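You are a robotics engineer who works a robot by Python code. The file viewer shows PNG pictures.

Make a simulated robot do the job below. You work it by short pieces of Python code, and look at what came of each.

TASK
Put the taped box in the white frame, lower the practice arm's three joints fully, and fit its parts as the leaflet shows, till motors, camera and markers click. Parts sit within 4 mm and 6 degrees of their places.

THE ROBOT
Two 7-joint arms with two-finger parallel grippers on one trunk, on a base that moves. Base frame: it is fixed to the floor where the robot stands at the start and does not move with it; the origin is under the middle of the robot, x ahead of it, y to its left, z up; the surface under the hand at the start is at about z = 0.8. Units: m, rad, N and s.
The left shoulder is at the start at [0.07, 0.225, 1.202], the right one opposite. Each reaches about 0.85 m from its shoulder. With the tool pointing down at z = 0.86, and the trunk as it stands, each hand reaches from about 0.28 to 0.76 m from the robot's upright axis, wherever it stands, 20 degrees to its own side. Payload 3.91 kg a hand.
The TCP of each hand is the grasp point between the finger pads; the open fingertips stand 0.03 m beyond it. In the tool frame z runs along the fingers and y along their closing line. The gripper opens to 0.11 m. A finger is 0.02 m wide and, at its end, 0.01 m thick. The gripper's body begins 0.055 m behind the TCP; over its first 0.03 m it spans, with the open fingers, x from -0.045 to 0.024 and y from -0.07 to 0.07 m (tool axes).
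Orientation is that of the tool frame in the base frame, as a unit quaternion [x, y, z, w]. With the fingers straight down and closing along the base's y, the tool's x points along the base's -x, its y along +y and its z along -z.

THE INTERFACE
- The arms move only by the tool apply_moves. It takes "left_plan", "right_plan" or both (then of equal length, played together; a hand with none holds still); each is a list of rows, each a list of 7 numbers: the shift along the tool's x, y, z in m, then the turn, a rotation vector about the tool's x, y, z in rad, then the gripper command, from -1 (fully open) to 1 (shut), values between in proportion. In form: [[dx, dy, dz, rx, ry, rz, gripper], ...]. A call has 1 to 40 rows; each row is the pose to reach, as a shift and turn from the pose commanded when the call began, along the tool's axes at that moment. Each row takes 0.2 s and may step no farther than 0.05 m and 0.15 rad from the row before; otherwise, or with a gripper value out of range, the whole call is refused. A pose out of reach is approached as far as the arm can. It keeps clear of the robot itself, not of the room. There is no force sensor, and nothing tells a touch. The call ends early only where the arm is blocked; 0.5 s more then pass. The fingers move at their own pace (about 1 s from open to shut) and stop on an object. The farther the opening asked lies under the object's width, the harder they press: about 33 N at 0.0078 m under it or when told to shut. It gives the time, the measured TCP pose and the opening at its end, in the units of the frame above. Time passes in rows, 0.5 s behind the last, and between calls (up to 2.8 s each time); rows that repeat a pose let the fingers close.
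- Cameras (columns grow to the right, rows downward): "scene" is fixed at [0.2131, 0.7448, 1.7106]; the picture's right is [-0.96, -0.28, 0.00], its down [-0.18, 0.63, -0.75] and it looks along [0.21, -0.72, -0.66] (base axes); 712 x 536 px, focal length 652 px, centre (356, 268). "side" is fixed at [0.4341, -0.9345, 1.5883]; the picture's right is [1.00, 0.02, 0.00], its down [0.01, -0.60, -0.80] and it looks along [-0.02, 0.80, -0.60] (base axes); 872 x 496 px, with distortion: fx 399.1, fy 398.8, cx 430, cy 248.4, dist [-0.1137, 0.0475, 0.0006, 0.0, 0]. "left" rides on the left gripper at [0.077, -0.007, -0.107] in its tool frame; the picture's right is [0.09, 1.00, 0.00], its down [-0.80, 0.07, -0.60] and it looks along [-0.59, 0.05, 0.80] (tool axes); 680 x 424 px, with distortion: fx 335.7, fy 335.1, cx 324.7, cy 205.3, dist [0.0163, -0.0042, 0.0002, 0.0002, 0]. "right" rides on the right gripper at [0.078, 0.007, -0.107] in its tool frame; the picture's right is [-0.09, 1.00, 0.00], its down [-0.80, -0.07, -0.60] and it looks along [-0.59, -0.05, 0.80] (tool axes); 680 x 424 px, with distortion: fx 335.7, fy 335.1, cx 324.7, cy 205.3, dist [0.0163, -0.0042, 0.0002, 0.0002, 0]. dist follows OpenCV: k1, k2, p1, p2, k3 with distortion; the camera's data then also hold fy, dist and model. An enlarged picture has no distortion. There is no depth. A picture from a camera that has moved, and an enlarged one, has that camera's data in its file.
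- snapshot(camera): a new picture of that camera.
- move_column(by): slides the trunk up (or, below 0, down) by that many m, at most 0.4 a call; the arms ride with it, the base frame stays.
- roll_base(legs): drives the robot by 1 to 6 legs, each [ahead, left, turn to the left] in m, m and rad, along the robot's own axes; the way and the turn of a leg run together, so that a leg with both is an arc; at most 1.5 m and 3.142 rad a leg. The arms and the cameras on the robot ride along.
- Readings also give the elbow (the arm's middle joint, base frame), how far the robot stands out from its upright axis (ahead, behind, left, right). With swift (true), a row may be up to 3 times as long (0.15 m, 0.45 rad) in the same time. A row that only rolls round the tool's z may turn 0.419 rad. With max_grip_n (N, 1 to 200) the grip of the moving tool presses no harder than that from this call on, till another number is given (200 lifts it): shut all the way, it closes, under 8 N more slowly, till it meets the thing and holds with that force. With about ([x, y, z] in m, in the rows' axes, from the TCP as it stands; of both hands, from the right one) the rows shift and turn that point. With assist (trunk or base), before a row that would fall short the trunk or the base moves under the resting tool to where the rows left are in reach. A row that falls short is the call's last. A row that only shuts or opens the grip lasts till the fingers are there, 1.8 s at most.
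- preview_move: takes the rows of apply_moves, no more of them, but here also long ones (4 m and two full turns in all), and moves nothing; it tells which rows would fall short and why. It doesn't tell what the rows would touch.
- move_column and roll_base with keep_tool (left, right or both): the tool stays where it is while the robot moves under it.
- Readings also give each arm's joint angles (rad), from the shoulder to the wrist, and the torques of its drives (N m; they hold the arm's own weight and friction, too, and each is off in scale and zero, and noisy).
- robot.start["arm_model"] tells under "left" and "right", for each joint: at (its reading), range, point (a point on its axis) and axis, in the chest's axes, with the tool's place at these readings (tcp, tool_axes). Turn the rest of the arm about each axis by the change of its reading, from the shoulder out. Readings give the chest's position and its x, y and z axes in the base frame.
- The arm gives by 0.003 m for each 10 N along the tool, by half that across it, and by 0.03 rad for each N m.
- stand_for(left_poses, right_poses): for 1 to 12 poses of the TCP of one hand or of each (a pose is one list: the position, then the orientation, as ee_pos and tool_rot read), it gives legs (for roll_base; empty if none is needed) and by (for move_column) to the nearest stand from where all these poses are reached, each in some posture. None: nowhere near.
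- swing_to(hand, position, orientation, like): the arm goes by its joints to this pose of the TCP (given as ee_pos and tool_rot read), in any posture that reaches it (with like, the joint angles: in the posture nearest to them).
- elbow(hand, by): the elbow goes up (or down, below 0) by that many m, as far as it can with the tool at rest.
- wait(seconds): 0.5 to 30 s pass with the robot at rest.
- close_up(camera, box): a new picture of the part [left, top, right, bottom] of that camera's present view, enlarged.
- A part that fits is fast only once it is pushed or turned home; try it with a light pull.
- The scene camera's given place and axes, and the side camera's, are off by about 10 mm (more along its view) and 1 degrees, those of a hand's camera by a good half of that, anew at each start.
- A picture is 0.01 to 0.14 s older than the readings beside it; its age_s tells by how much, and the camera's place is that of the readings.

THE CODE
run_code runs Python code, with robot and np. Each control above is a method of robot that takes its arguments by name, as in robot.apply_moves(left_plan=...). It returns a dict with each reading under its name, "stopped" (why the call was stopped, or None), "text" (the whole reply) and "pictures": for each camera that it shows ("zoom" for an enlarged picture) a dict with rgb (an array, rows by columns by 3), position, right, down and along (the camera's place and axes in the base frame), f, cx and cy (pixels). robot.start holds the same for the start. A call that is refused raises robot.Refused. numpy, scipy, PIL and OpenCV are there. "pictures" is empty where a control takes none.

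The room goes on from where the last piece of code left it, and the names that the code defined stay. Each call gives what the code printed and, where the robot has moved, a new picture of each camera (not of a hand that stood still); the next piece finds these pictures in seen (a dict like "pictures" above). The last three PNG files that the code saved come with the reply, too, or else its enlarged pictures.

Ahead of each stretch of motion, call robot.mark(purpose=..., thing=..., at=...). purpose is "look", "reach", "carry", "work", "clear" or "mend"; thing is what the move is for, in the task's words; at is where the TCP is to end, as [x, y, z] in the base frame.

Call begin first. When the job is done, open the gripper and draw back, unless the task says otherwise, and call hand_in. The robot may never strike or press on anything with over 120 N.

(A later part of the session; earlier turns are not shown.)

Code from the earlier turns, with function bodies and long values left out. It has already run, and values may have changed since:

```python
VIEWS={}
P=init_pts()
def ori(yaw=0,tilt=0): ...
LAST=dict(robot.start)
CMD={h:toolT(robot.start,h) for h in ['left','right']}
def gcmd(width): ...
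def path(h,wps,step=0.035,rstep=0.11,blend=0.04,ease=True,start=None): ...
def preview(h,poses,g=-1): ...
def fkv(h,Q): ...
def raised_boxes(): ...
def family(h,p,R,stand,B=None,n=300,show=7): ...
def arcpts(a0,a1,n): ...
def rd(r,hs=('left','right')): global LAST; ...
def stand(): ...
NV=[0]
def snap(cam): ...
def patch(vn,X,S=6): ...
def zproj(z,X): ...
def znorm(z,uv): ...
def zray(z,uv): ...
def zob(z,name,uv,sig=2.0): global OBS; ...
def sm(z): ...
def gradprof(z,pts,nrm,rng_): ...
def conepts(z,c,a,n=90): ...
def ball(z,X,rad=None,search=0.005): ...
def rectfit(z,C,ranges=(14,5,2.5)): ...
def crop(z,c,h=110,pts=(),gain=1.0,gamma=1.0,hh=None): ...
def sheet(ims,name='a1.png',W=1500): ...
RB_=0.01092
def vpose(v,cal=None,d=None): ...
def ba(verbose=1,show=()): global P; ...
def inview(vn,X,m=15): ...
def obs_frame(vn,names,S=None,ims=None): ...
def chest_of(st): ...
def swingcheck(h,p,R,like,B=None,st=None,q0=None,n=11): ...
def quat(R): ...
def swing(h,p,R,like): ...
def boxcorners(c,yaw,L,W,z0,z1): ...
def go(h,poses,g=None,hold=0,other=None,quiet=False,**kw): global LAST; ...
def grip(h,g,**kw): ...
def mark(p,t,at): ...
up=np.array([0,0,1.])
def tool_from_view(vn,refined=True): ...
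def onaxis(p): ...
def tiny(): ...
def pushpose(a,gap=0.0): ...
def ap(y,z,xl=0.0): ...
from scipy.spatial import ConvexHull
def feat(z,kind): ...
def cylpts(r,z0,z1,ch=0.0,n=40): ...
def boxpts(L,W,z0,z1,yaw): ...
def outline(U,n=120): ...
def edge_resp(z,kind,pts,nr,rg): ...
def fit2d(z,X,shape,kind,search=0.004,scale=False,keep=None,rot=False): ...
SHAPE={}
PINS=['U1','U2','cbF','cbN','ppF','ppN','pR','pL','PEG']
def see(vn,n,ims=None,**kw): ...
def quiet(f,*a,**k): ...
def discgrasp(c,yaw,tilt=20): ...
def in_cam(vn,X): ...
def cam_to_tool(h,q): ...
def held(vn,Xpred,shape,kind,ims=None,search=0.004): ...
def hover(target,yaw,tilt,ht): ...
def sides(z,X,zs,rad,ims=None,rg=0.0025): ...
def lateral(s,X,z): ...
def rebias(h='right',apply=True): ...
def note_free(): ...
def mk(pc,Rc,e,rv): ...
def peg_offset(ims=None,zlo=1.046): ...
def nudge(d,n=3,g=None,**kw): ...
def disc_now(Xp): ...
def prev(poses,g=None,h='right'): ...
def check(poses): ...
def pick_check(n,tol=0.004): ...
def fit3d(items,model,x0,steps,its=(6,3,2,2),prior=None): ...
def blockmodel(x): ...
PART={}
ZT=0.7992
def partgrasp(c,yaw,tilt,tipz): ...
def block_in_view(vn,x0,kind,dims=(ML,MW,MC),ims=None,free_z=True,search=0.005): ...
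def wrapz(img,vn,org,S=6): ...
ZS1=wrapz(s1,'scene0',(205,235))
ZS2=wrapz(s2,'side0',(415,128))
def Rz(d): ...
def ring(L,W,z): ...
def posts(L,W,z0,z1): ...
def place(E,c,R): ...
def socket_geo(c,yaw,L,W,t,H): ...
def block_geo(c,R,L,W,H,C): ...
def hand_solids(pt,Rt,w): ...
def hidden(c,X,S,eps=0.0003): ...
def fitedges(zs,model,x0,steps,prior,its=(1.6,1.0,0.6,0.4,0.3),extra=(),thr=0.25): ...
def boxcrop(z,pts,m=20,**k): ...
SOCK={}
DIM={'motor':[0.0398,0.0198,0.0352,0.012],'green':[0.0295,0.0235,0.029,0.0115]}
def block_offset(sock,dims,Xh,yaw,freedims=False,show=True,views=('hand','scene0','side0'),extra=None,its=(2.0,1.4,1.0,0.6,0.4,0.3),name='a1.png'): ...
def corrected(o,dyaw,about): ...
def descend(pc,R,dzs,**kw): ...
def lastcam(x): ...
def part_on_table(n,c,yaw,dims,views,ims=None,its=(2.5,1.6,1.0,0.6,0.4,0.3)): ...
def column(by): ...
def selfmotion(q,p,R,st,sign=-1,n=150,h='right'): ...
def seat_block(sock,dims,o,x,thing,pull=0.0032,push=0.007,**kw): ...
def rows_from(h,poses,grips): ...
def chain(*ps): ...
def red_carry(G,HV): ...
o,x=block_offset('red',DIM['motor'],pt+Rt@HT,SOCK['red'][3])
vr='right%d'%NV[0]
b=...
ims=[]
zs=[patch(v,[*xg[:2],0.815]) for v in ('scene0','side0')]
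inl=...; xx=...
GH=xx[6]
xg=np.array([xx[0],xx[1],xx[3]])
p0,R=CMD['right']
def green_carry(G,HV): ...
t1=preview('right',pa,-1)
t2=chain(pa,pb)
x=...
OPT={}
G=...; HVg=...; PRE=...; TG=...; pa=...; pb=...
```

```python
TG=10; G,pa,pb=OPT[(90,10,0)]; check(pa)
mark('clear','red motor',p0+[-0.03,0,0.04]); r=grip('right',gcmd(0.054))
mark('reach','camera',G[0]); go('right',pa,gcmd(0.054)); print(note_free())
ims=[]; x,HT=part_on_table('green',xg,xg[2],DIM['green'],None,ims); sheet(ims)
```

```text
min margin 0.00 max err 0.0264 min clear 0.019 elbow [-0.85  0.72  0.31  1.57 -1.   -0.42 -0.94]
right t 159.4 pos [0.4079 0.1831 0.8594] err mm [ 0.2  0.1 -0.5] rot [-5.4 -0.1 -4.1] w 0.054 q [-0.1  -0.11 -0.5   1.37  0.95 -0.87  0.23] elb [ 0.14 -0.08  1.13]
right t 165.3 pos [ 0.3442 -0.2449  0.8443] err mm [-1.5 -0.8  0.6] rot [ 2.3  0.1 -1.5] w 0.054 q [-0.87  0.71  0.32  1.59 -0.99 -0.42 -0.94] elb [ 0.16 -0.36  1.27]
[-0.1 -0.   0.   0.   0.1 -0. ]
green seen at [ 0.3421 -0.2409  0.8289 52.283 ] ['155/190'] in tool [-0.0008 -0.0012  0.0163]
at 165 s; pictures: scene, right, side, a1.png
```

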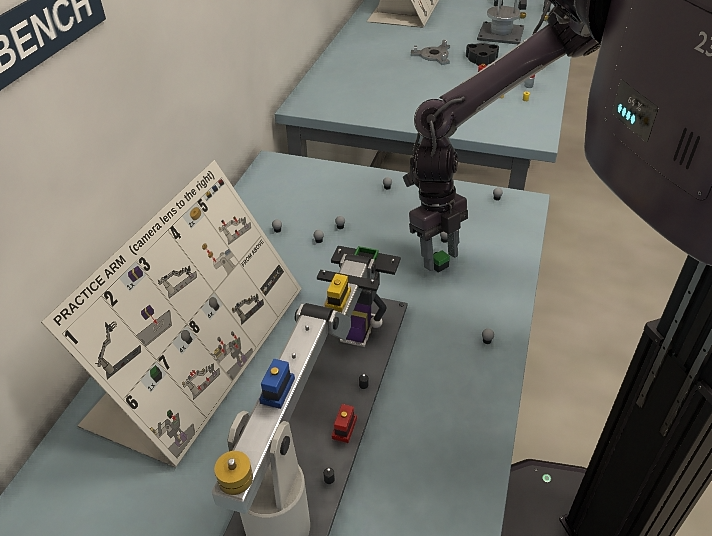

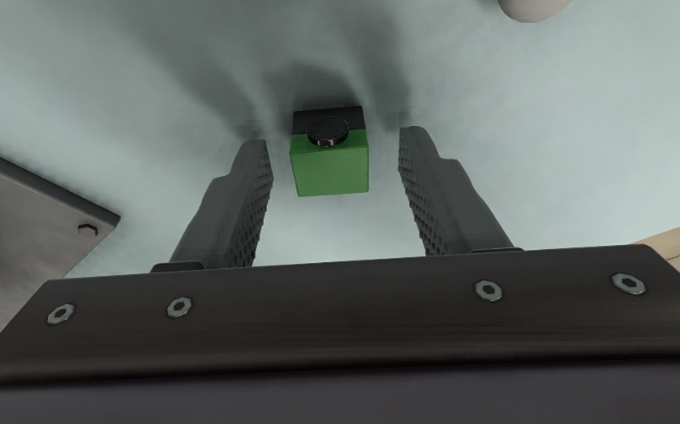

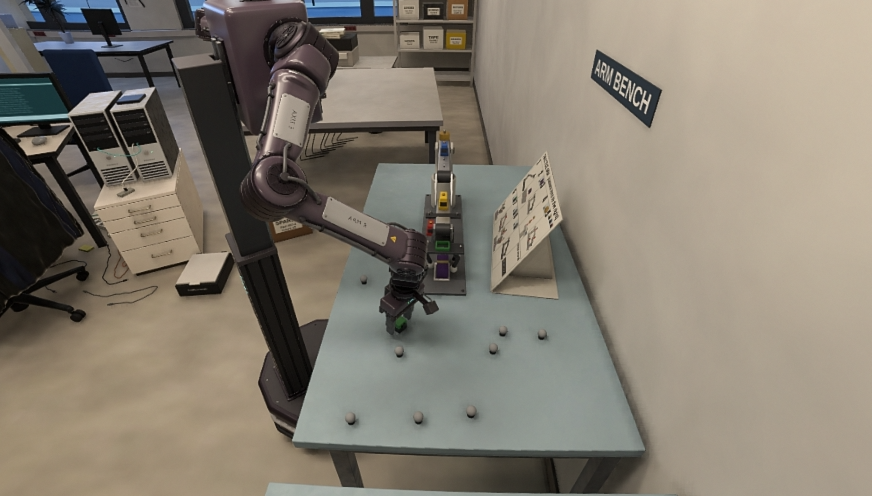

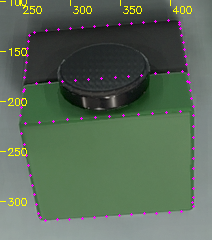

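```python
HT[1]=0
r=grip('right',1); assert 0.026<r['right_grip_width']<0.031
G=CMD['right']; HV=hover(SOCK['green'][:3]+up*(0.005+GH),SOCK['green'][3]+90,TG,HT)
pb=path('right',[(G[0]+[0,0,0.06],G[1]),((0.39,-0.18,1.02),ori(112,TG)),(HV[0]+[0,-0.003,0.04],HV[1]),HV],step=0.036,blend=0.018)
prev(pb); mark('carry','camera',HV[0]-0.014*up); go('right',pb); print(note_free())
vr=snap('right'); pt,Rt=tool_from_view(vr)
o,x=block_offset('green',DIM['green'],pt+Rt@HT,SOCK['green'][3])
```

```text
right t 166.5 pos [ 0.3442 -0.2448  0.8438] err mm [-1.4 -0.7  0. ] rot [ 0.4  0.6 -1.3] w 0.029 q [-0.87  0.71  0.32  1.59 -1.   -0.42 -0.94] elb [ 0.16 -0.36  1.27]
right t 169.7 pos [ 0.4501 -0.0813  0.9979] err mm [-1.5  0.  -0.7] rot [-1.8 -4.  -2.9] w 0.029 q [-0.64  1.25  0.18  2.03 -1.09 -0.33  0.83] elb [ 0.31 -0.36  1.35]
[-0.1  0.  -0.  -0.  -0.2 -0.1]
bottom - socket top mm [-0.98 -0.46  5.24] dyaw 0.02 tilt -0.65 0.12 dims [0.0293 0.0234 0.0292 0.0115] cam [-1.1  1.5  0.9] ['254/300', '102/134', '422/488'] above seat 15.03
at 170 s; pictures: scene, right, side, a1.png
```

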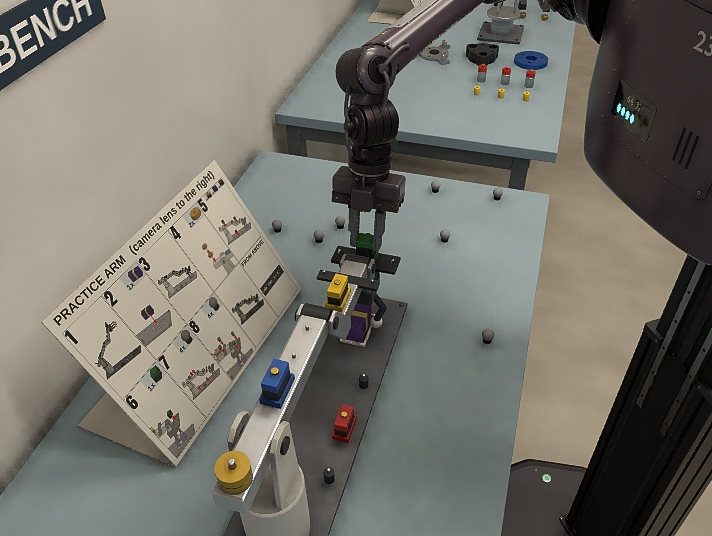

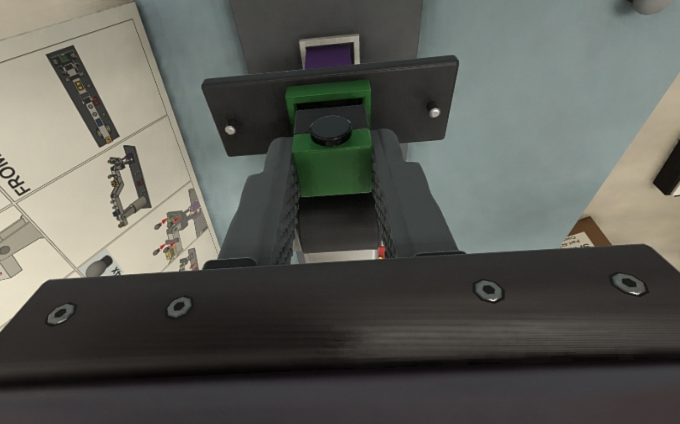

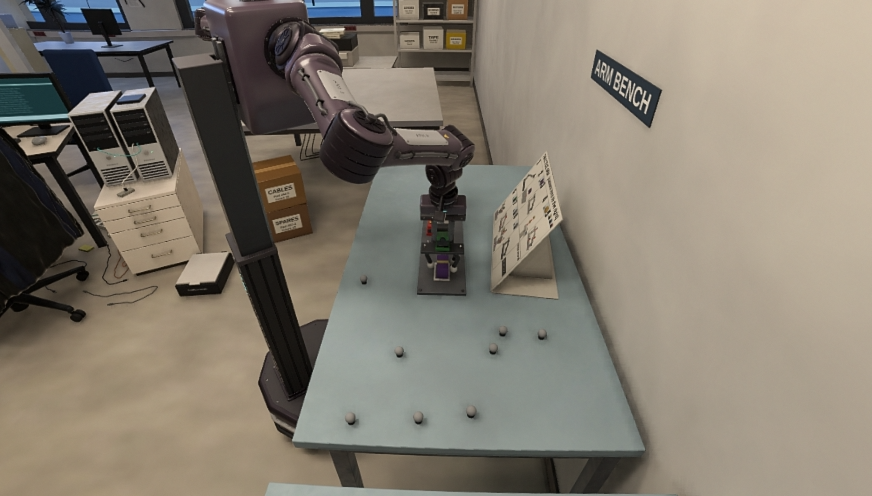

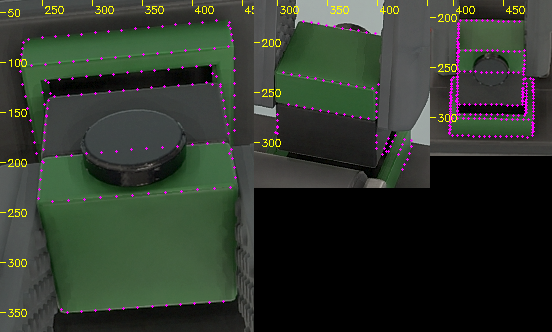

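```python
o3,x3,SEAT=seat_block('green',DIM['green'],o,x,'camera',pull=0.003)
```

```text
bottom - socket top mm [-0.12  0.07 -3.69] dyaw 0.35 tilt 0.07 0.35 dims [0.0293 0.0234 0.0292 0.0115] cam [-1.7  0.6 -1.4] ['172/222', '71/96', '356/408'] above seat 6.10
right t 172.2 pos [ 0.452  -0.0802  0.9847] err mm [-0.6  0.7  7.9] rot [-0.3  0.1  0.7] w 0.029 q [-0.56  1.24  0.07  1.98 -1.06 -0.34  0.79] elb [ 0.31 -0.36  1.34]
bottom - socket top mm [-0.27 -0.04 -9.38] dyaw -0.38 tilt -0.89 0.39 dims [0.0293 0.0234 0.0292 0.0115] cam [-0.2  1.4 -0.3] ['155/198', '41/47', '262/301'] above seat 0.40
right t 173.1 pos [ 0.452  -0.0802  0.9849] err mm [-0.6  0.7 -1.9] rot [1.1 1.5 0.9] w 0.029 q [-0.58  1.24  0.09  1.99 -1.06 -0.34  0.8 ] elb [ 0.31 -0.36  1.34]
bottom - socket top mm [-0.26 -0.01 -9.38] dyaw -0.15 tilt -0.48 0.35 dims [0.0293 0.0234 0.0292 0.0115] cam [-0.2  1.3  0.1] ['193/237', '42/46', '265/299'] above seat 0.41
rise under pull mm 0.00
at 173 s; pictures: scene, right, side, a1.png
```

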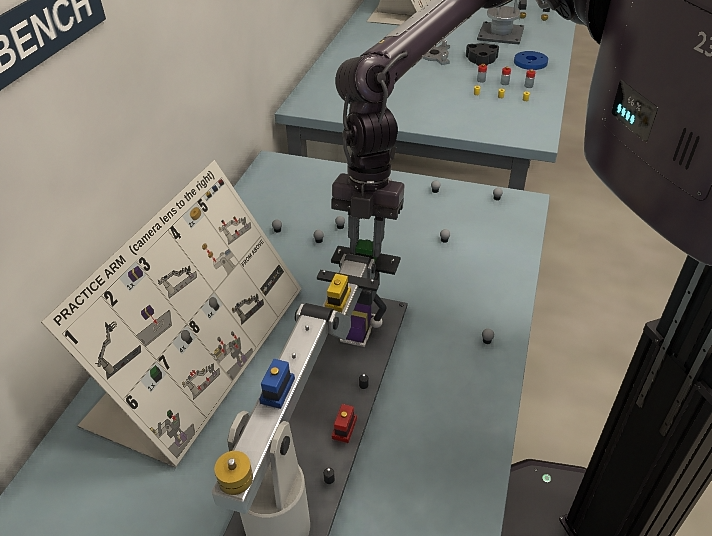

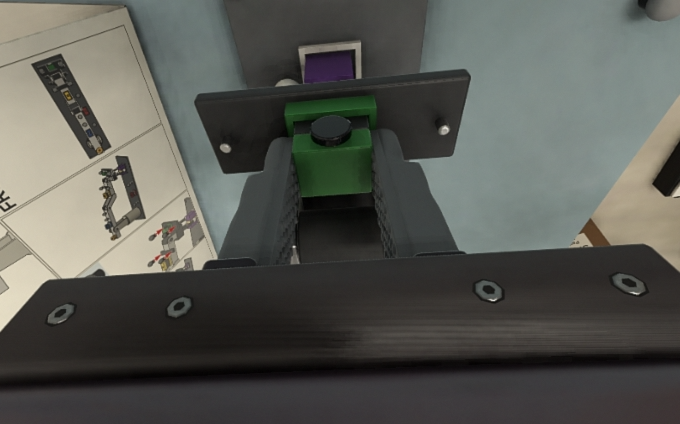

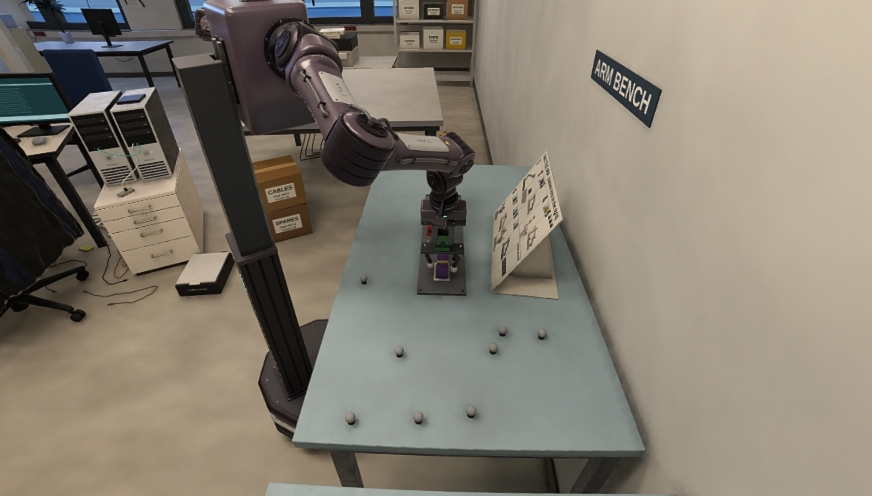

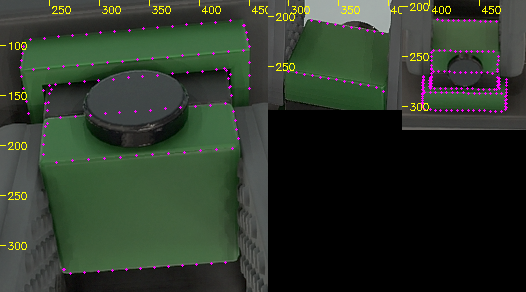

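```python
PINSH=cylpts(0.00247,-0.0065,0,0.0005)
for n in PINS[:-1]: SHAPE[n]=(PINSH,'any')
def keepfor(z,X,part='top'):
    u=zproj(z,np.array([X,X-0.002*up])); dn=(u[1]-u[0])/np.linalg.norm(u[1]-u[0]); return lambda rel,nr:(nr@dn)<0.3
PINRAY={}
for n in PINS[:-1]:
    PINRAY[n]={}; out=[]
    for cam,z in [('scene0',ZS1),('side0',ZS2)]:
        if cam=='side0' and n in('pR','pL'): continue
        b=fit2d(z,P[n],PINSH,'any',0.001,False,keepfor(z,P[n])); out.append((np.round(b['d'],2).tolist(),round(b['inl'],2)))
        if b['inl']>0.55: zob(z,n,b['uv'],1.0)
    print(n,out)
ba(1)
for n in PINS[:-1]: print(n,P[n],end='; ')
print([(m,P['m'+m].round(4).tolist()) for m in 'ABCDEFGH'])
def az(c):
    st=stand(); sh=chest_of(st)+Rz(st[2])@[0.07,-0.225,0]; return np.degrees(np.arctan2(c[1]-sh[1],c[0]-sh[0]))
HB=0.016
def ballgrasp(c,yaw,tilt): R=ori(yaw,tilt); return (np.array(c)-R[:,2]*0.0225,R)
def to_marker(m,yaw,tilt,vias,start=None):
    G=ballgrasp(P[m],yaw,tilt); PRE=(G[0]-G[1][:,2]*0.02+0.03*up,G[1])
    return G,path('right',list(vias)+[PRE,G],step=0.04,rstep=0.13,blend=0.02,start=start)
def to_pin(G,n,yaw,tilt,vias,ht=np.array([0,0,0.0225]),gap=0.008,lift=0.06,over=0.035):
    HV=hover(P[n]+up*(gap+HB),yaw,tilt,ht)
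    return HV,path('right',[(G[0]+lift*up,G[1])]+list(vias)+[(HV[0]+over*up,HV[1]),HV],step=0.04,rstep=0.13,blend=0.018,start=G)
p0,R=CMD['right']
for yw in [0,20]:
    G,pa=to_marker('mG',yw,20,[(p0+[0,-0.008,0.055],R),((0.56,-0.2,1.0),ori(50,15))])
    HV,pb=to_pin(G,'U1',70,20,[((0.6,-0.1,1.07),ori(35,20))])
    print(yw,len(pa),len(pb),chain(pa,pb)[:120]); check(pa+pb)
tiny()
```

```text
U1 [([-0.03, -0.01], 0.85), ([-0.4, 0.14], 0.95)]
U2 [([-0.02, 0.12], 0.91), ([-0.53, 0.05], 0.93)]
cbF [([0.01, -0.09], 0.7), ([-0.14, -0.76], 0.9)]
cbN [([-0.06, 0.31], 0.82), ([0.03, -1.24], 0.81)]
ppF [([-0.12, 0.14], 0.67), ([0.09, 0.13], 0.69)]
ppN [([-0.19, 0.19], 0.83), ([0.18, 0.02], 0.82)]
pR [([0.02, 0.08], 0.84)]
pL [([-0.06, 0.12], 0.69)]
rms 0.29 last view right16 [-0.3  0.  -0.2  0.   0.3  0. ]
U1 [0.4579 0.2464 1.0495]; U2 [0.457  0.1964 1.0495]; cbF [0.4936 0.0219 0.9861]; cbN [0.4136 0.0231 0.9861]; ppF [ 0.4998 -0.0783  0.9462]; ppN [ 0.4038 -0.0767  0.9462]; pR [0.4097 0.093  0.8353]; pL [0.4131 0.273  0.8353]; [('A', [0.2591, -0.5044, 0.8153]), ('B', [0.4005, -0.4984, 0.8153]), ('C', [0.5114, -0.4832, 0.8153]), ('D', [0.348, -0.327, 0.8153]), ('E', [0.2242, -0.068, 0.8153]), ('F', [0.6055, -0.2577, 0.8153]), ('G', [0.7038, -0.2686, 0.8153]), ('H', [0.5752, -0.3147, 0.8153])]
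0 16 20 every row is in reach
min margin 0.12 max err 0.0000 min clear 0.069 leaflet [ 1.31  0.74 -1.53  1.81 -1.15 -0.35  1.92]
20 14 20 every row is in reach
min margin 0.00 max err 0.0384 min clear 0.077 leaflet [-1.15  2.57  0.77  1.88 -0.63 -0.08  2.24]
at 173 s; pictures: scene, side, t.png
```

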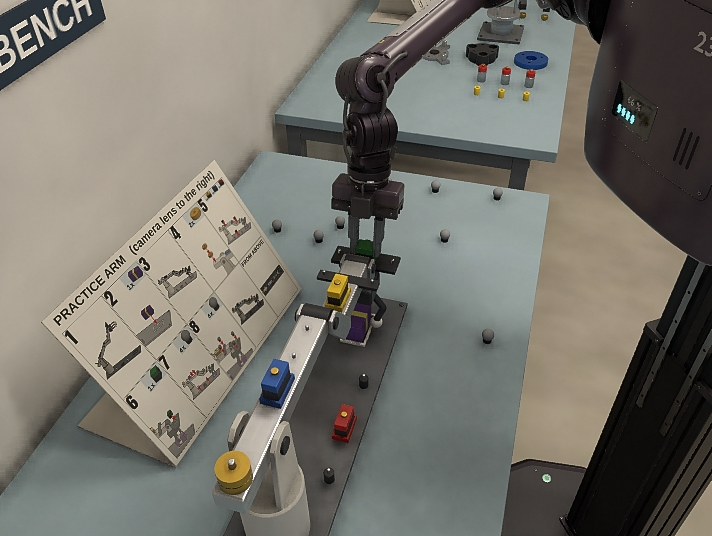

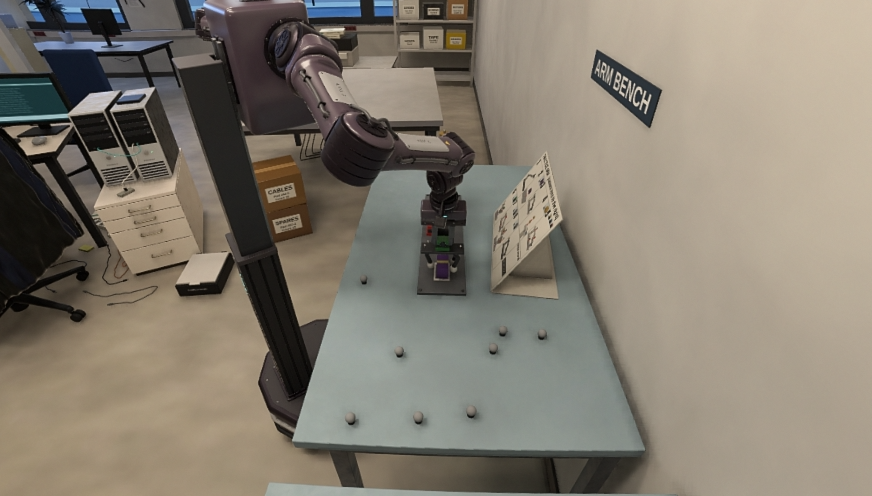

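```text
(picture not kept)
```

```python
def release(thing,w,to):
    z0=LAST['right_ee_pos'][2]; mark('clear',thing,to); r=grip('right',gcmd(w)); print('hand sprang %.1f mm'%(1000*(r['right_ee_pos'][2]-z0)))
def ball_hand(vr,X,ims=None,search=0.005):
    c=vpose(VIEWS[vr])[0]; z=patch(vr,X,4); b=ball(z,X,search=search); _,d=zray(z,b['uv']); B=c+d*RB_/np.sin(b['a']); b['z']=z
    if ims is not None: ims.append(crop(z,b['uv']+[0,-30],150,b['pts'],gamma=0.6,hh=170))
    return B,b
def marker_check(m,ims=None):
    vr=snap('right'); B,b=ball_hand(vr,P[m],ims); pt,Rt=tool_from_view(vr); ht=Rt.T@(B-pt); print(m,'seen off map by',np.round(1000*(B-P[m]),1),'inl %.2f'%b['inl'],'in tool',ht)
    if b['inl']<0.6 or abs(ht[0])>0.004 or abs(ht[1])>0.005 or not 0.018<ht[2]<0.0262: raise RuntimeError('marker not between the fingers as planned')
    return ht
c3=lastcam(x3)
G,pa=to_marker('mG',0,20,[(p0+[0,-0.008,0.055],R),((0.56,-0.2,1.0),ori(50,15))])
release('camera',0.044,p0+0.055*up)
o5,x5=block_offset('green',DIM['green'],x3[:3],SOCK['green'][3],show=False); print('by vision',np.round(1000*(lastcam(x5)-c3),2))
assert (lastcam(x5)-c3)[2]>0.0007
mark('reach','marker',G[0]); go('right',pa,gcmd(0.044)); print(note_free())
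ims=[]; HT=marker_check('mG',ims); sheet(ims)
```

```text
right t 174.7 pos [ 0.4523 -0.0816  0.9855] err mm [-0.3 -0.7 -1.3] rot [-3.1  3.   1. ] w 0.0442 q [-0.59  1.25  0.1   2.   -1.07 -0.34  0.8 ] elb [ 0.31 -0.36  1.34]
hand sprang 0.6 mm
bottom - socket top mm [-0.41 -0.11 -8.78] dyaw 0.53 tilt 0.32 0.52 dims [0.0293 0.0234 0.0292 0.0115] cam [0.5 0.4 0.4] ['232/321', '126/155', '385/473'] above seat 1.00
by vision [ 0.61 -0.97  2.43]
right t 178.8 pos [ 0.697  -0.2691  0.8374] err mm [ 0.9 -0.5  0.9] rot [2.  1.3 0.3] w 0.0442 q [ 0.25  0.79 -0.06  0.5  -0.62 -0.34  0.93] elb [ 0.35 -0.24  1.23]
[ 0. -0.  0.  0. -0.  0.]
mG seen off map by [ 1.1 -0.1 -0.1] inl 0.98 in tool [-0.0011  0.001   0.0239]
at 179 s; pictures: scene, right, side, a1.png
```

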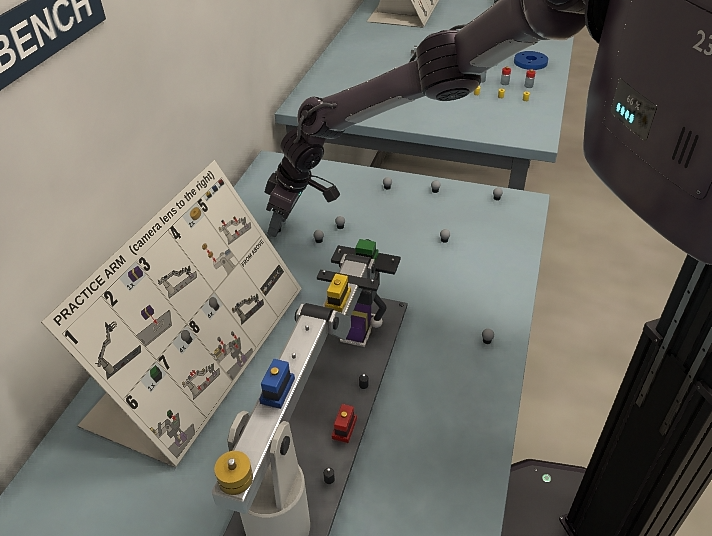

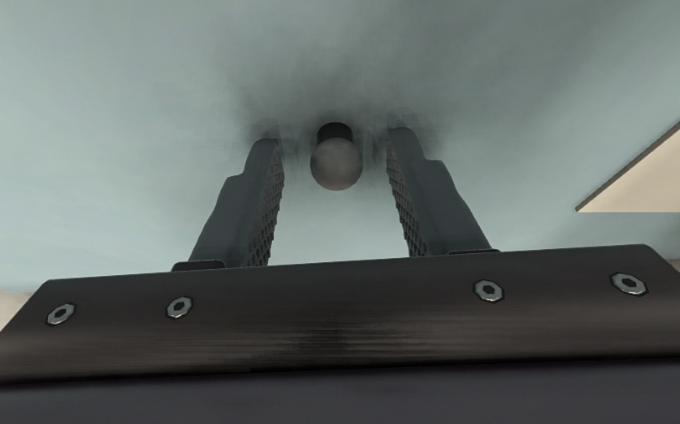

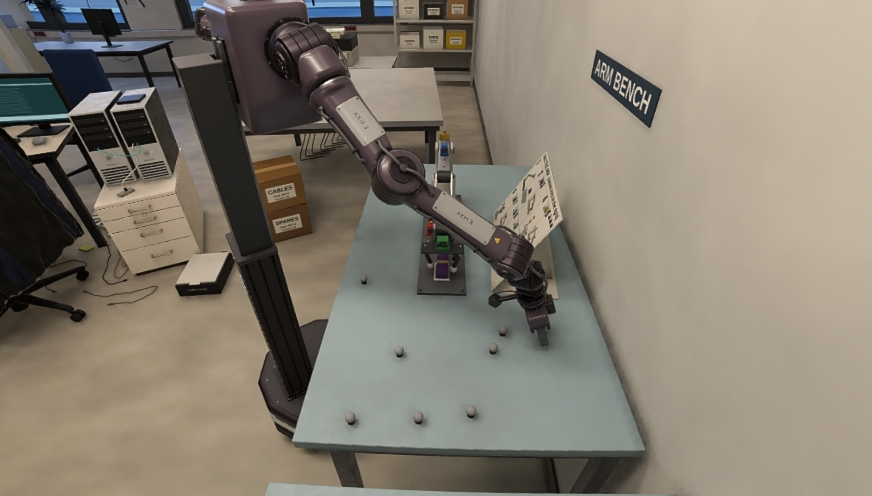

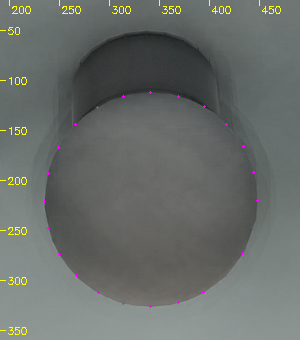

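```python
STEM=cylpts(0.0075,-HB,-0.007)
def stem_tilt(z,B,uvb):
    u=zproj(z,np.array([B,B-0.002*up])); dn=(u[1]-u[0])/np.linalg.norm(u[1]-u[0]); rb=z['f']*RB_/np.linalg.norm(B-vpose(VIEWS[z['view']])[0])
    b=fit2d(z,B,STEM,'any',0.002,False,lambda rel,nr:(np.linalg.norm(rel,axis=1)>rb*1.08)&((nr@dn)>-0.2)); d=(b['uv']-uvb)/b['ppm']*1000
    return d@[dn[1],-dn[0]],d@dn,b
def ball_fixed(cam,B,S,search=0.003):
    """ball in a fixed camera, leaving out what the hand hides"""
    z=patch(cam,B); c,Rv=vpose(VIEWS[cam]); d=(B-c)/np.linalg.norm(B-c); e1=np.cross(d,up); e1/=np.linalg.norm(e1); e2=np.cross(d,e1); t=np.arange(90)*2*np.pi/90
    X=B+RB_*(np.cos(t)[:,None]*e1+np.sin(t)[:,None]*e2); vis=~hidden(c,X,S,eps=-0.0006)
    if vis.sum()<18: return None
    u0=zproj(z,B)[0]; U=zproj(z,X[vis])-u0
    def keep(rel,nr): return np.min(np.linalg.norm(rel[:,None]-U[None],axis=2),1)<np.linalg.norm(U[0])*0.05+0.3
    b=fit2d(z,B,X-B,'any',search,False,keep); b['z']=z; b['vis']=vis.mean(); b['n']=(U/np.linalg.norm(U,axis=1)[:,None]); return b
def marker_offset(n,show=True,pinsearch=0.003,extra=(),cams=('scene0','side0'),rangesig=0.0012):
    vr=snap('right'); pt,Rt=tool_from_view(vr); ims=[]
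    B,b=ball_hand(vr,pt+Rt@HT,None,0.003); c,Rv=vpose(VIEWS[vr]); ta,tb,bs=stem_tilt(b['z'],B,b['uv'])
    zp=patch(vr,P[n]-0.002*up); u=zproj(zp,np.array([P[n],P[n]-0.002*up])); dn=(u[1]-u[0])/np.linalg.norm(u[1]-u[0]); Hs=zproj(zp,B+STEM); hull=ConvexHull(Hs)
    outside=lambda q:(q@hull.equations[:,:2].T+hull.equations[:,2]).max(1)>6
    bp=fit2d(zp,P[n],PINSH,'any',pinsearch,False,lambda rel,nr:outside(rel+u[0])&((nr@dn)<0.3 if outside(u[:1])[0] else True)); _,dp=zray(zp,bp['uv']); Ph=c+dp*np.linalg.norm(P[n]-c)
    e1=np.cross(dp,up); e1/=np.linalg.norm(e1); e2=np.cross(dp,e1); oh=B-Ph
    A=[e1/0.0001,e2/0.0003,dp/rangesig]; Y=[e1@oh/0.0001,e2@oh/0.0003,dp@oh/rangesig]; lab=['hl','hv','hr']; sg=[.1,.3,rangesig*1000]
    S=hand_solids(pt,Rt,LAST['right_grip_width'])+list(extra); info='pin inl %.2f ball %.2f stem %.2f %.2f (%.2f)'%(bp['inl'],b['inl'],ta,tb,bs['inl'])
    ims+=[crop(b['z'],b['uv']+[0,-60],130,np.vstack([b['pts'],bs['pts']]),gamma=0.6,hh=190),crop(zp,u[0],90,bp['pts'],gamma=0.6,hh=130)]
    for cam in cams:
        bf=ball_fixed(cam,P[n]+oh,S)
        if bf is None: info+=' %s hidden'%cam; continue
        info+=' %s vis %.2f inl %.2f'%(cam,bf['vis'],bf['inl']); ims.append(crop(bf['z'],bf['uv']+[0,25],95 if cam=='scene0' else 60,bf['pts'],gamma=0.6,hh=120))
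        if bf['inl']<0.55: continue
        cf,df=zray(bf['z'],bf['uv']); Rf=vpose(VIEWS[cam])[1]; f1=Rf[:,0]-df*(df@Rf[:,0]); f1/=np.linalg.norm(f1); f2=np.cross(df,f1)
        w,V=np.linalg.eigh(bf['n'].T@bf['n']*bf['inl']/45)
        for k in range(2):
            f=V[0,k]*f1+V[1,k]*f2; s_=np.hypot(0.0002 if cam=='scene0' else 0.00035,0.8/bf['ppm']/np.sqrt(max(w[k],1e-3))*0.6); A.append(f/s_); Y.append(f@(cf-P[n])/s_); lab.append(cam[:2]+str(k)); sg.append(s_*1000)
    A=np.array(A); Y=np.array(Y); o=np.linalg.lstsq(A,Y,rcond=None)[0]; sd=np.sqrt(np.diag(np.linalg.inv(A.T@A)))
    print(n,'stem bottom - pin top mm',np.round((o-HB*up)*1000,2),'sd',np.round(sd*1000,2),'resid',dict(zip(lab,np.round((A@o-Y)*sg,2).tolist())),info)
    if show: sheet(ims)
    return o-HB*up,dict(B=B,ht=Rt.T@(B-pt),stem=(ta,tb),sd=sd,pin=bp['inl'])
vr='right%d'%NV[0]; B,b=ball_hand(vr,P['mG']); print('stem on the table',stem_tilt(b['z'],B,b['uv'])[:2])
HT[1]=0
r=grip('right',1); assert 0.018<r['right_grip_width']<0.023
HV,pb=to_pin(CMD['right'],'U1',72,20,[((0.6,-0.1,1.07),ori(35,20))],HT); prev(pb)
mark('carry','marker',HV[0]-0.0145*up); go('right',pb); print(note_free())
o,inf=marker_offset('U1'); print(inf['ht'])
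```

```text
stem on the table (np.float64(0.024685573322727326), np.float64(0.6363198567508972))
right t 179.9 pos [ 0.6974 -0.269   0.8374] err mm [ 1.2 -0.4  0.9] rot [ 0.3  3.3 -2. ] w 0.0197 q [ 0.26  0.79 -0.06  0.5  -0.63 -0.34  0.92] elb [ 0.36 -0.24  1.23]
right t 184.4 pos [0.4561 0.2377 1.0963] err mm [1.  0.1 0.8] rot [-0.8  0.7 -0. ] w 0.0197 q [ 1.22  0.75 -1.41  1.82 -1.21 -0.39  1.86] elb [ 0.46 -0.14  1.36]
[ 0.   0.   0.   0.   0.1 -0.1]
U1 stem bottom - pin top mm [ 0.21 -0.09  9.05] sd [0.12 0.22 0.25] resid {'hl': -0.06, 'hv': 0.02, 'hr': -0.59, 'sc0': 0.48, 'sc1': -0.05, 'si0': -0.72, 'si1': 0.51} pin inl 0.77 ball 0.84 stem -0.10 0.53 (0.75) scene0 vis 0.36 inl 0.95 side0 vis 0.48 inl 0.93
[-0.0011  0.0001  0.0237]
at 184 s; pictures: scene, right, side, a1.png
```

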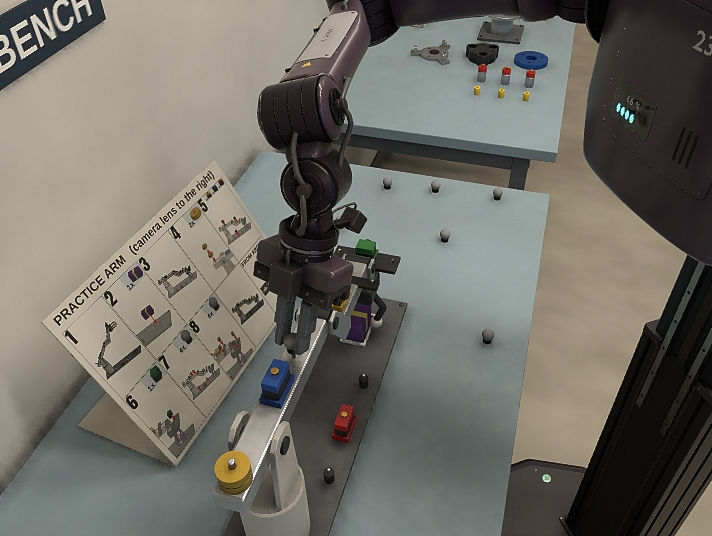

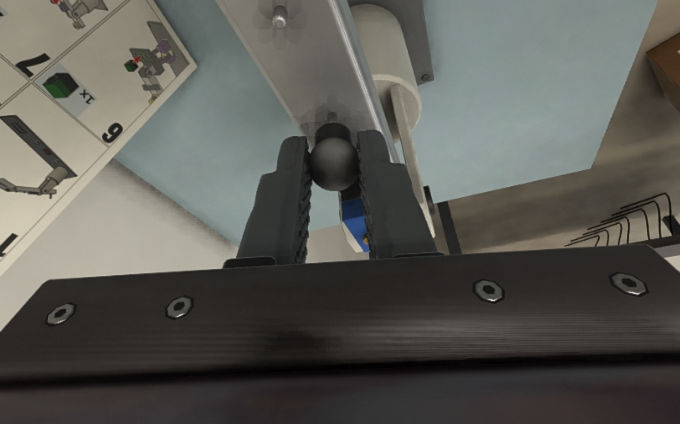

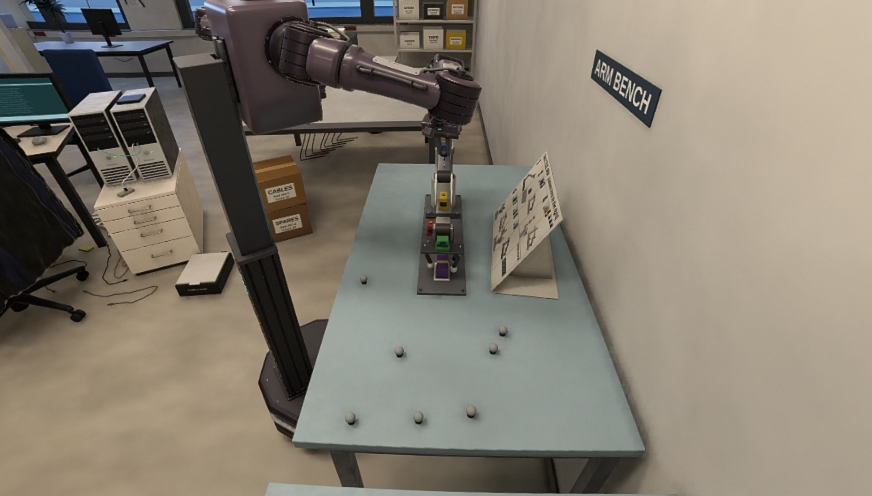

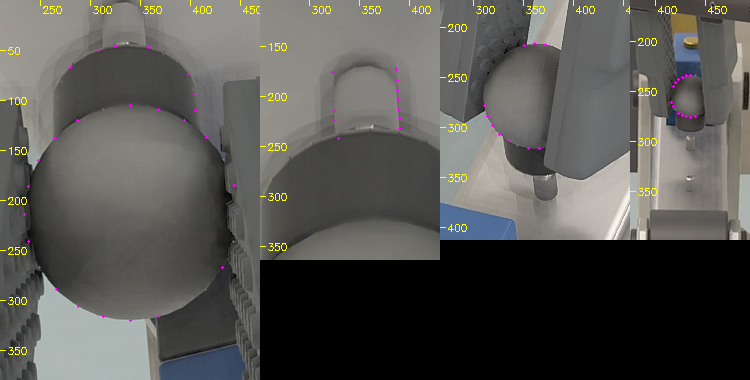

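```python
HB=0.0166; STEM=cylpts(0.0075,-HB,-0.007); PH=0.006; PINSH=cylpts(0.00247,-PH,0,0.0005)
import inspect
def marker_offset(n,show=True,pinsearch=0.003,extra=(),cams=('scene0','side0'),rangesig=0.0012,usepin=True):
    vr=snap('right'); pt,Rt=tool_from_view(vr); ims=[]
    B,b=ball_hand(vr,pt+Rt@HT,None,0.003); c,Rv=vpose(VIEWS[vr]); ta,tb,bs=stem_tilt(b['z'],B,b['uv'])
    ims.append(crop(b['z'],b['uv']+[0,-60],130,np.vstack([b['pts'],bs['pts']]),gamma=0.6,hh=190)); info='ball %.2f stem %.2f %.2f (%.2f)'%(b['inl'],ta,tb,bs['inl'])
    if usepin:
        zp=patch(vr,P[n]-0.002*up); u=zproj(zp,P[n]); hull=ConvexHull(zproj(zp,B+STEM)); outside=lambda q:(q@hull.equations[:,:2].T+hull.equations[:,2]).max(1)>10
        bp=fit2d(zp,P[n],PINSH,'any',pinsearch,False,lambda rel,nr:outside(rel+u[0])); _,dp=zray(zp,bp['uv']); Ph=c+dp*np.linalg.norm(P[n]-c)
        ims.append(crop(zp,u[0],90,bp['pts'],gamma=0.6,hh=130)); info+=' pin %.2f'%bp['inl']; sg=[.1,.35,rangesig*1000]
    else: Ph=P[n]; dp=(Ph-c)/np.linalg.norm(Ph-c); sg=[1.2,1.2,1.2]; bp=dict(inl=0)
    e1=np.cross(dp,up); e1/=np.linalg.norm(e1); e2=np.cross(dp,e1); oh=B-Ph
    A=[e/(s*1e-3) for e,s in zip((e1,e2,dp),sg)]; Y=[a@oh for a in A]; lab=['hl','hv','hr']
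    S=hand_solids(pt,Rt,LAST['right_grip_width'])+list(extra)
    for cam in cams:
        bf=ball_fixed(cam,P[n]+oh,S)
        if bf is None: info+=' %s hidden'%cam[:2]; continue
        info+=' %s %.2f/%.2f'%(cam[:2],bf['inl'],bf['vis']); ims.append(crop(bf['z'],bf['uv']+[0,25],95 if cam=='scene0' else 60,bf['pts'],gamma=0.6,hh=120))
        if bf['inl']<0.6: continue
        cf,df=zray(bf['z'],bf['uv']); Rf=vpose(VIEWS[cam])[1]; f1=Rf[:,0]-df*(df@Rf[:,0]); f1/=np.linalg.norm(f1); f2=np.cross(df,f1)
        w,V=np.linalg.eigh(bf['n'].T@bf['n']*bf['inl']/45)
        for k in range(2):
            f=V[0,k]*f1+V[1,k]*f2; s_=np.hypot(0.0002 if cam=='scene0' else 0.00035,0.5/bf['ppm']/np.sqrt(max(w[k],1e-3))); A.append(f/s_); Y.append(f@(cf-P[n])/s_); lab.append(cam[:2]+str(k)); sg.append(s_*1000)
    A=np.array(A); Y=np.array(Y); o=np.linalg.lstsq(A,Y,rcond=None)[0]; sd=np.sqrt(np.diag(np.linalg.inv(A.T@A)))
    print(n,'stem foot - pin top',np.round((o-HB*up)*1000,2),'sd',np.round(sd*1000,2),'res',' '.join('%s %.1f'%(l,v) for l,v in zip(lab,(A@o-Y)*sg)),'|',info)
    if show: sheet(ims)
    return o-HB*up,dict(B=B,ht=Rt.T@(B-pt),stem=(ta,tb),sd=sd,pin=bp['inl'])
o,inf=marker_offset('U1')
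```

```text
U1 stem foot - pin top [ 0.04 -0.48  7.98] sd [0.12 0.23 0.27] res hl -0.0 hv -0.5 hr -0.5 sc0 0.1 sc1 -0.1 si0 -0.6 si1 1.1 | ball 0.84 stem -0.10 0.12 (0.76) pin 0.81 sc 0.93/0.36 si 0.98/0.48
at 184 s; pictures: a1.png
```

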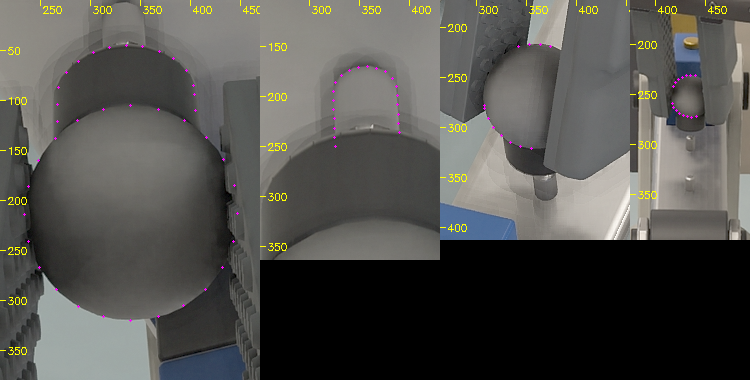

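```python
o=np.array([0.0001,-0.00035,0.0083])
pc,R=corrected(o,0,inf['B']); g=o[2]
mark('carry','marker',pc-(g+PH)*up)
r=descend(pc,R,[g*0.35,g*0.7,g,g+0.0018,g+0.0035])
o1,inf1=marker_offset('U1',usepin=False); print(inf1['ht'])
```

```text
right t 186.4 pos [0.4553 0.239  1.0834] err mm [ 0.3  1.  -0.4] rot [ 1.7 -2.8  0.8] w 0.0197 q [ 1.19  0.75 -1.42  1.82 -1.17 -0.41  1.84] elb [ 0.46 -0.14  1.35]
U1 stem foot - pin top [-0.92  0.8  -3.38] sd [0.3  0.36 0.38] res hl 1.1 hv 0.1 hr -0.7 sc0 -0.1 sc1 0.0 si0 -0.1 si1 -0.1 | ball 0.78 stem 0.09 0.32 (0.53) sc 0.90/0.41 si 0.92/0.42
[-0.001   0.0001  0.0236]
at 186 s; pictures: scene, right, side, a1.png
```

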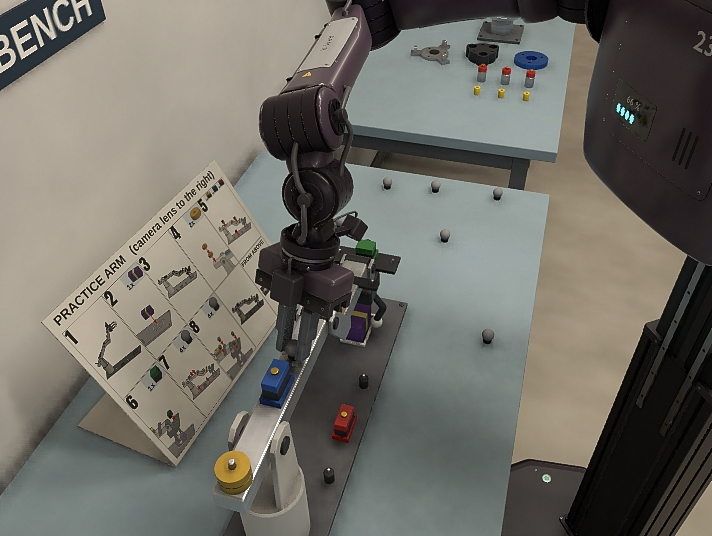

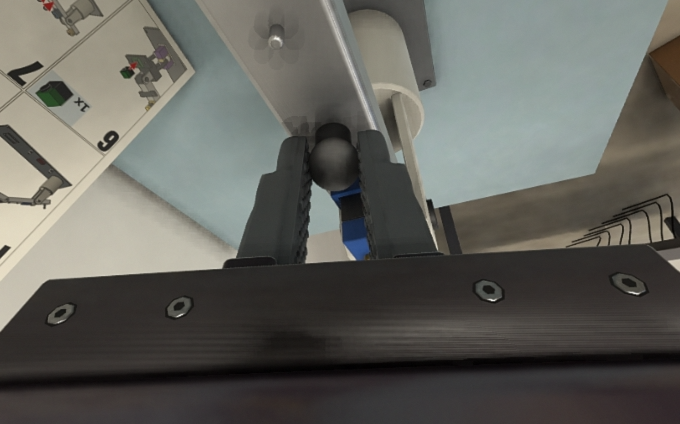

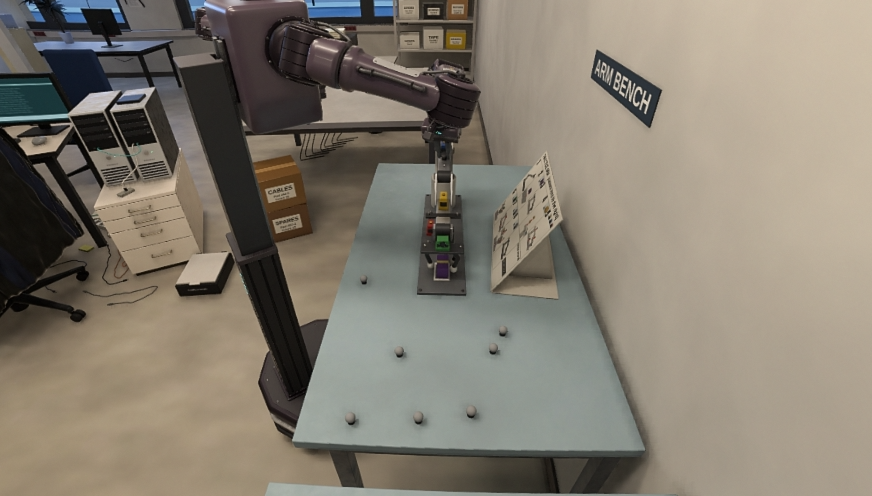

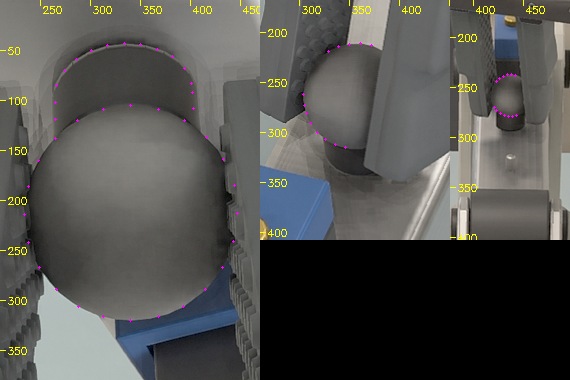

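```python
def press_marker(n,o1,pull=0.0034,push=0.007,k=0.45,**kw):
    p0,R=CMD['right']; pc=p0-np.array([o1[0],o1[1],0])*k; gap=float(np.clip(o1[2]+PH,0,0.004))
    mark('work','marker',pc-gap*up)
    descend(pc,R,[gap*.6,gap+push*.15,gap+push*.45,gap+push*.75,gap+push]); S=(pc-gap*up,R); z2=LAST['right_ee_pos'][2]
    o2,i2=marker_offset(n,show=False,usepin=False,**kw); print('in tool',i2['ht'])
    descend(*S,[0.003,0.0,-pull*.6,-pull])
    o3,i3=marker_offset(n,usepin=False,**kw); print('in tool',i3['ht'],'rise under pull mm %.2f, hand %.1f'%(1000*(o3-o2)[2],1000*(LAST['right_ee_pos'][2]-z2)))
    return o3,i3,S
o3,i3,SEAT=press_marker('U1',o1)
```

```text
right t 187.7 pos [0.4558 0.2397 1.0811] err mm [0.3 2.1 6.9] rot [ 7.5 -3.5 -0.6] w 0.0197 q [ 1.18  0.75 -1.42  1.81 -1.16 -0.42  1.82] elb [ 0.46 -0.14  1.35]
U1 stem foot - pin top [-0.41  1.   -5.55] sd [0.3  0.36 0.38] res hl -0.9 hv 0.7 hr -0.2 sc0 0.0 sc1 0.0 si0 -0.3 si1 -0.1 | ball 0.82 stem -0.34 0.11 (0.67) sc 0.94/0.41 si 0.85/0.42
in tool [-0.001   0.      0.0236]
right t 188.7 pos [0.4559 0.2399 1.0812] err mm [ 0.4  2.3 -3.4] rot [ 1.5 -2.5 -0.4] w 0.0197 q [ 1.18  0.75 -1.41  1.82 -1.17 -0.42  1.83] elb [ 0.46 -0.14  1.35]
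U1 stem foot - pin top [-0.37  1.02 -5.6 ] sd [0.3  0.36 0.38] res hl -0.7 hv 0.2 hr -0.5 sc0 -0.0 sc1 0.0 si0 -0.3 si1 -0.0 | ball 0.79 stem -0.39 0.14 (0.64) sc 0.90/0.41 si 0.90/0.42
in tool [-0.0011  0.      0.0236] rise under pull mm -0.04, hand 0.1
at 189 s; pictures: scene, side, a1.png
```

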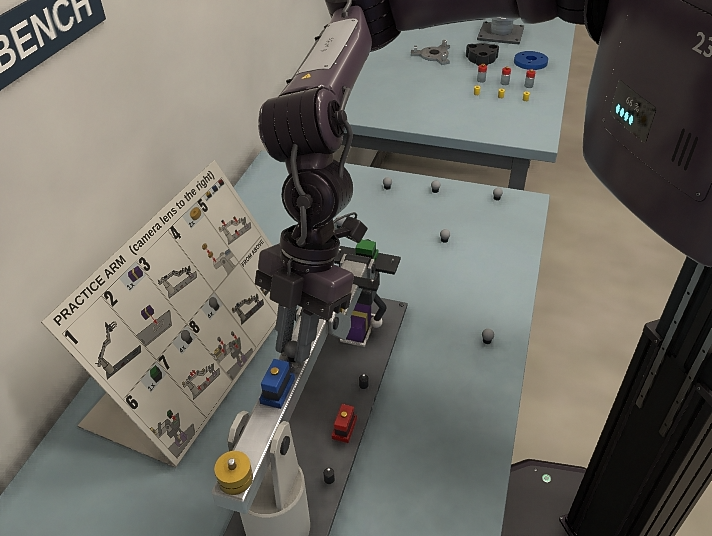

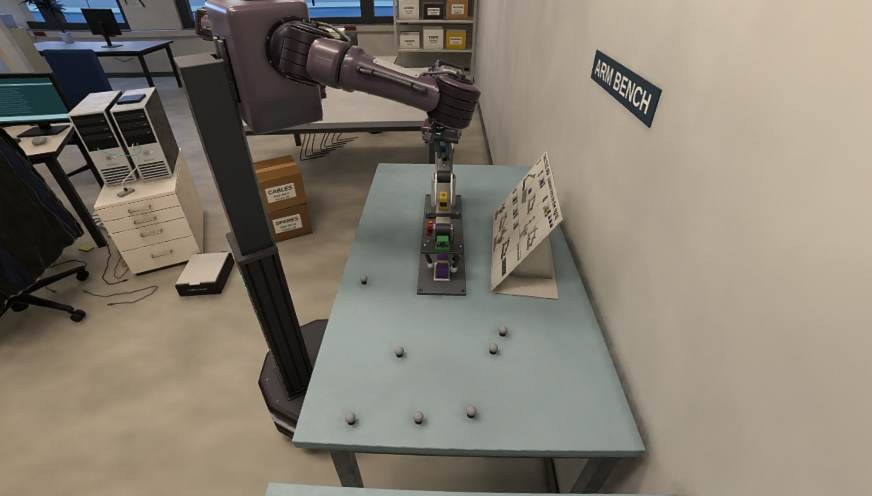

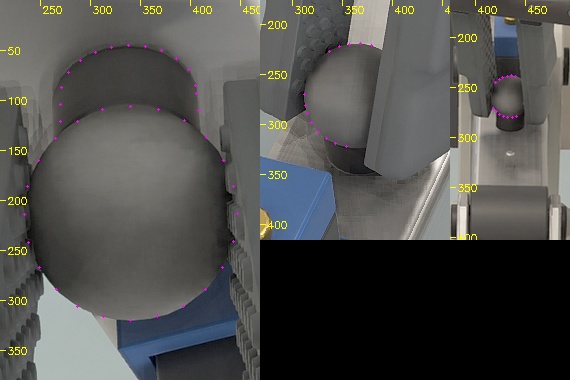

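```python
def fetch(m,ypick,tilt,vias,n,yplace,vias2,opening=0.04,**kw):
    global HT
    G,pa=to_marker(m,ypick,tilt,vias); HV,pb=to_pin(G,n,yplace,tilt,vias2,gap=0.009,**kw)
    prev(pa); t=chain(pa,pb)
    if 'every' not in t: print(t); raise RuntimeError('reach')
    release('marker',opening,vias[0][0])
    mark('reach','marker',G[0]); go('right',pa,gcmd(opening)); note_free()
    HT=marker_check(m); HT[1]=0
    r=grip('right',1,quiet=True); assert 0.018<r['right_grip_width']<0.023,r['right_grip_width']
    HV,pb=to_pin(CMD['right'],n,yplace,tilt,vias2,HT,gap=0.009,**kw); prev(pb)
    mark('carry','marker',HV[0]-0.015*up); go('right',pb); note_free()
def enter_marker(n,o,inf,**kw):
    if np.abs(o[:2]).max()>0.0014:
        p0,R=CMD['right']; pc=p0-[o[0],o[1],0]; dz=max(0.0005,o[2]-0.006)
        go('right',[(p0+(pc-p0)*s-up*dz*t,R) for s,t in [(.6,.35),(1,.7),(1,1)]],quiet=True); o,inf=marker_offset(n,**kw)
        if np.abs(o[:2]).max()>0.0016: raise RuntimeError('not lined up')
    if np.abs(inf['stem']).max()>0.9: raise RuntimeError('marker tilted')
    p0,R=CMD['right']; pc=p0-[o[0],o[1],0]; g=o[2]
    descend(pc,R,[g*0.35,g*0.7,g,g+0.0018,g+0.0035])
    kw.pop('rangesig',None); o1,inf1=marker_offset(n,usepin=False,**kw)
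    if o1[2]>-0.0018 or np.abs(inf1['stem']).max()>1.0: raise RuntimeError('did not slide on')
    return o1
p0,R=CMD['right']
fetch('mF',25,20,[(p0+[0,-0.008,0.06],R),((0.56,-0.02,1.1),ori(50,20)),((0.58,-0.2,1.0),ori(30,20))],'U2',84,[((0.57,-0.1,1.07),ori(45,20))])
o,inf=marker_offset('U2')
```

```text
right t 189.7 pos [0.4567 0.2374 1.0852] err mm [ 1.2 -0.2  0.6] rot [ 0.4 -0.9 -0.2] w 0.0396 q [ 1.19  0.75 -1.41  1.82 -1.18 -0.41  1.84] elb [ 0.46 -0.14  1.35]
hand sprang 4.0 mm
right t 194.8 pos [ 0.5988 -0.2591  0.8357] err mm [ 0.2  1.9 -0.7] rot [ 4.6 -0.1  2.6] w 0.0396 q [ 0.68  1.27 -1.91  1.13 -0.01  0.1   1.83] elb [ 0.39 -0.3   1.34]
mF seen off map by [ 0.5  0.5 -0.8] inl 0.96 in tool [-0.0009 -0.002   0.024 ]
right t 200.5 pos [0.4558 0.1872 1.0986] err mm [-0.2 -0.2  1.2] rot [-1.8 -1.  -3.2] w 0.0197 q [ 1.24  0.94 -1.45  1.95 -1.14 -0.27  1.62] elb [ 0.46 -0.19  1.37]
U2 stem foot - pin top [-0.12 -1.98 10.  ] sd [0.1  0.25 0.25] res hl -0.0 hv -0.5 hr 0.1 sc0 0.1 sc1 -0.1 si0 -0.4 si1 1.0 | ball 0.82 stem 0.06 0.19 (0.62) pin 0.61 sc 0.98/0.38 si 0.96/0.56
at 201 s; pictures: scene, right, side, a1.png
```

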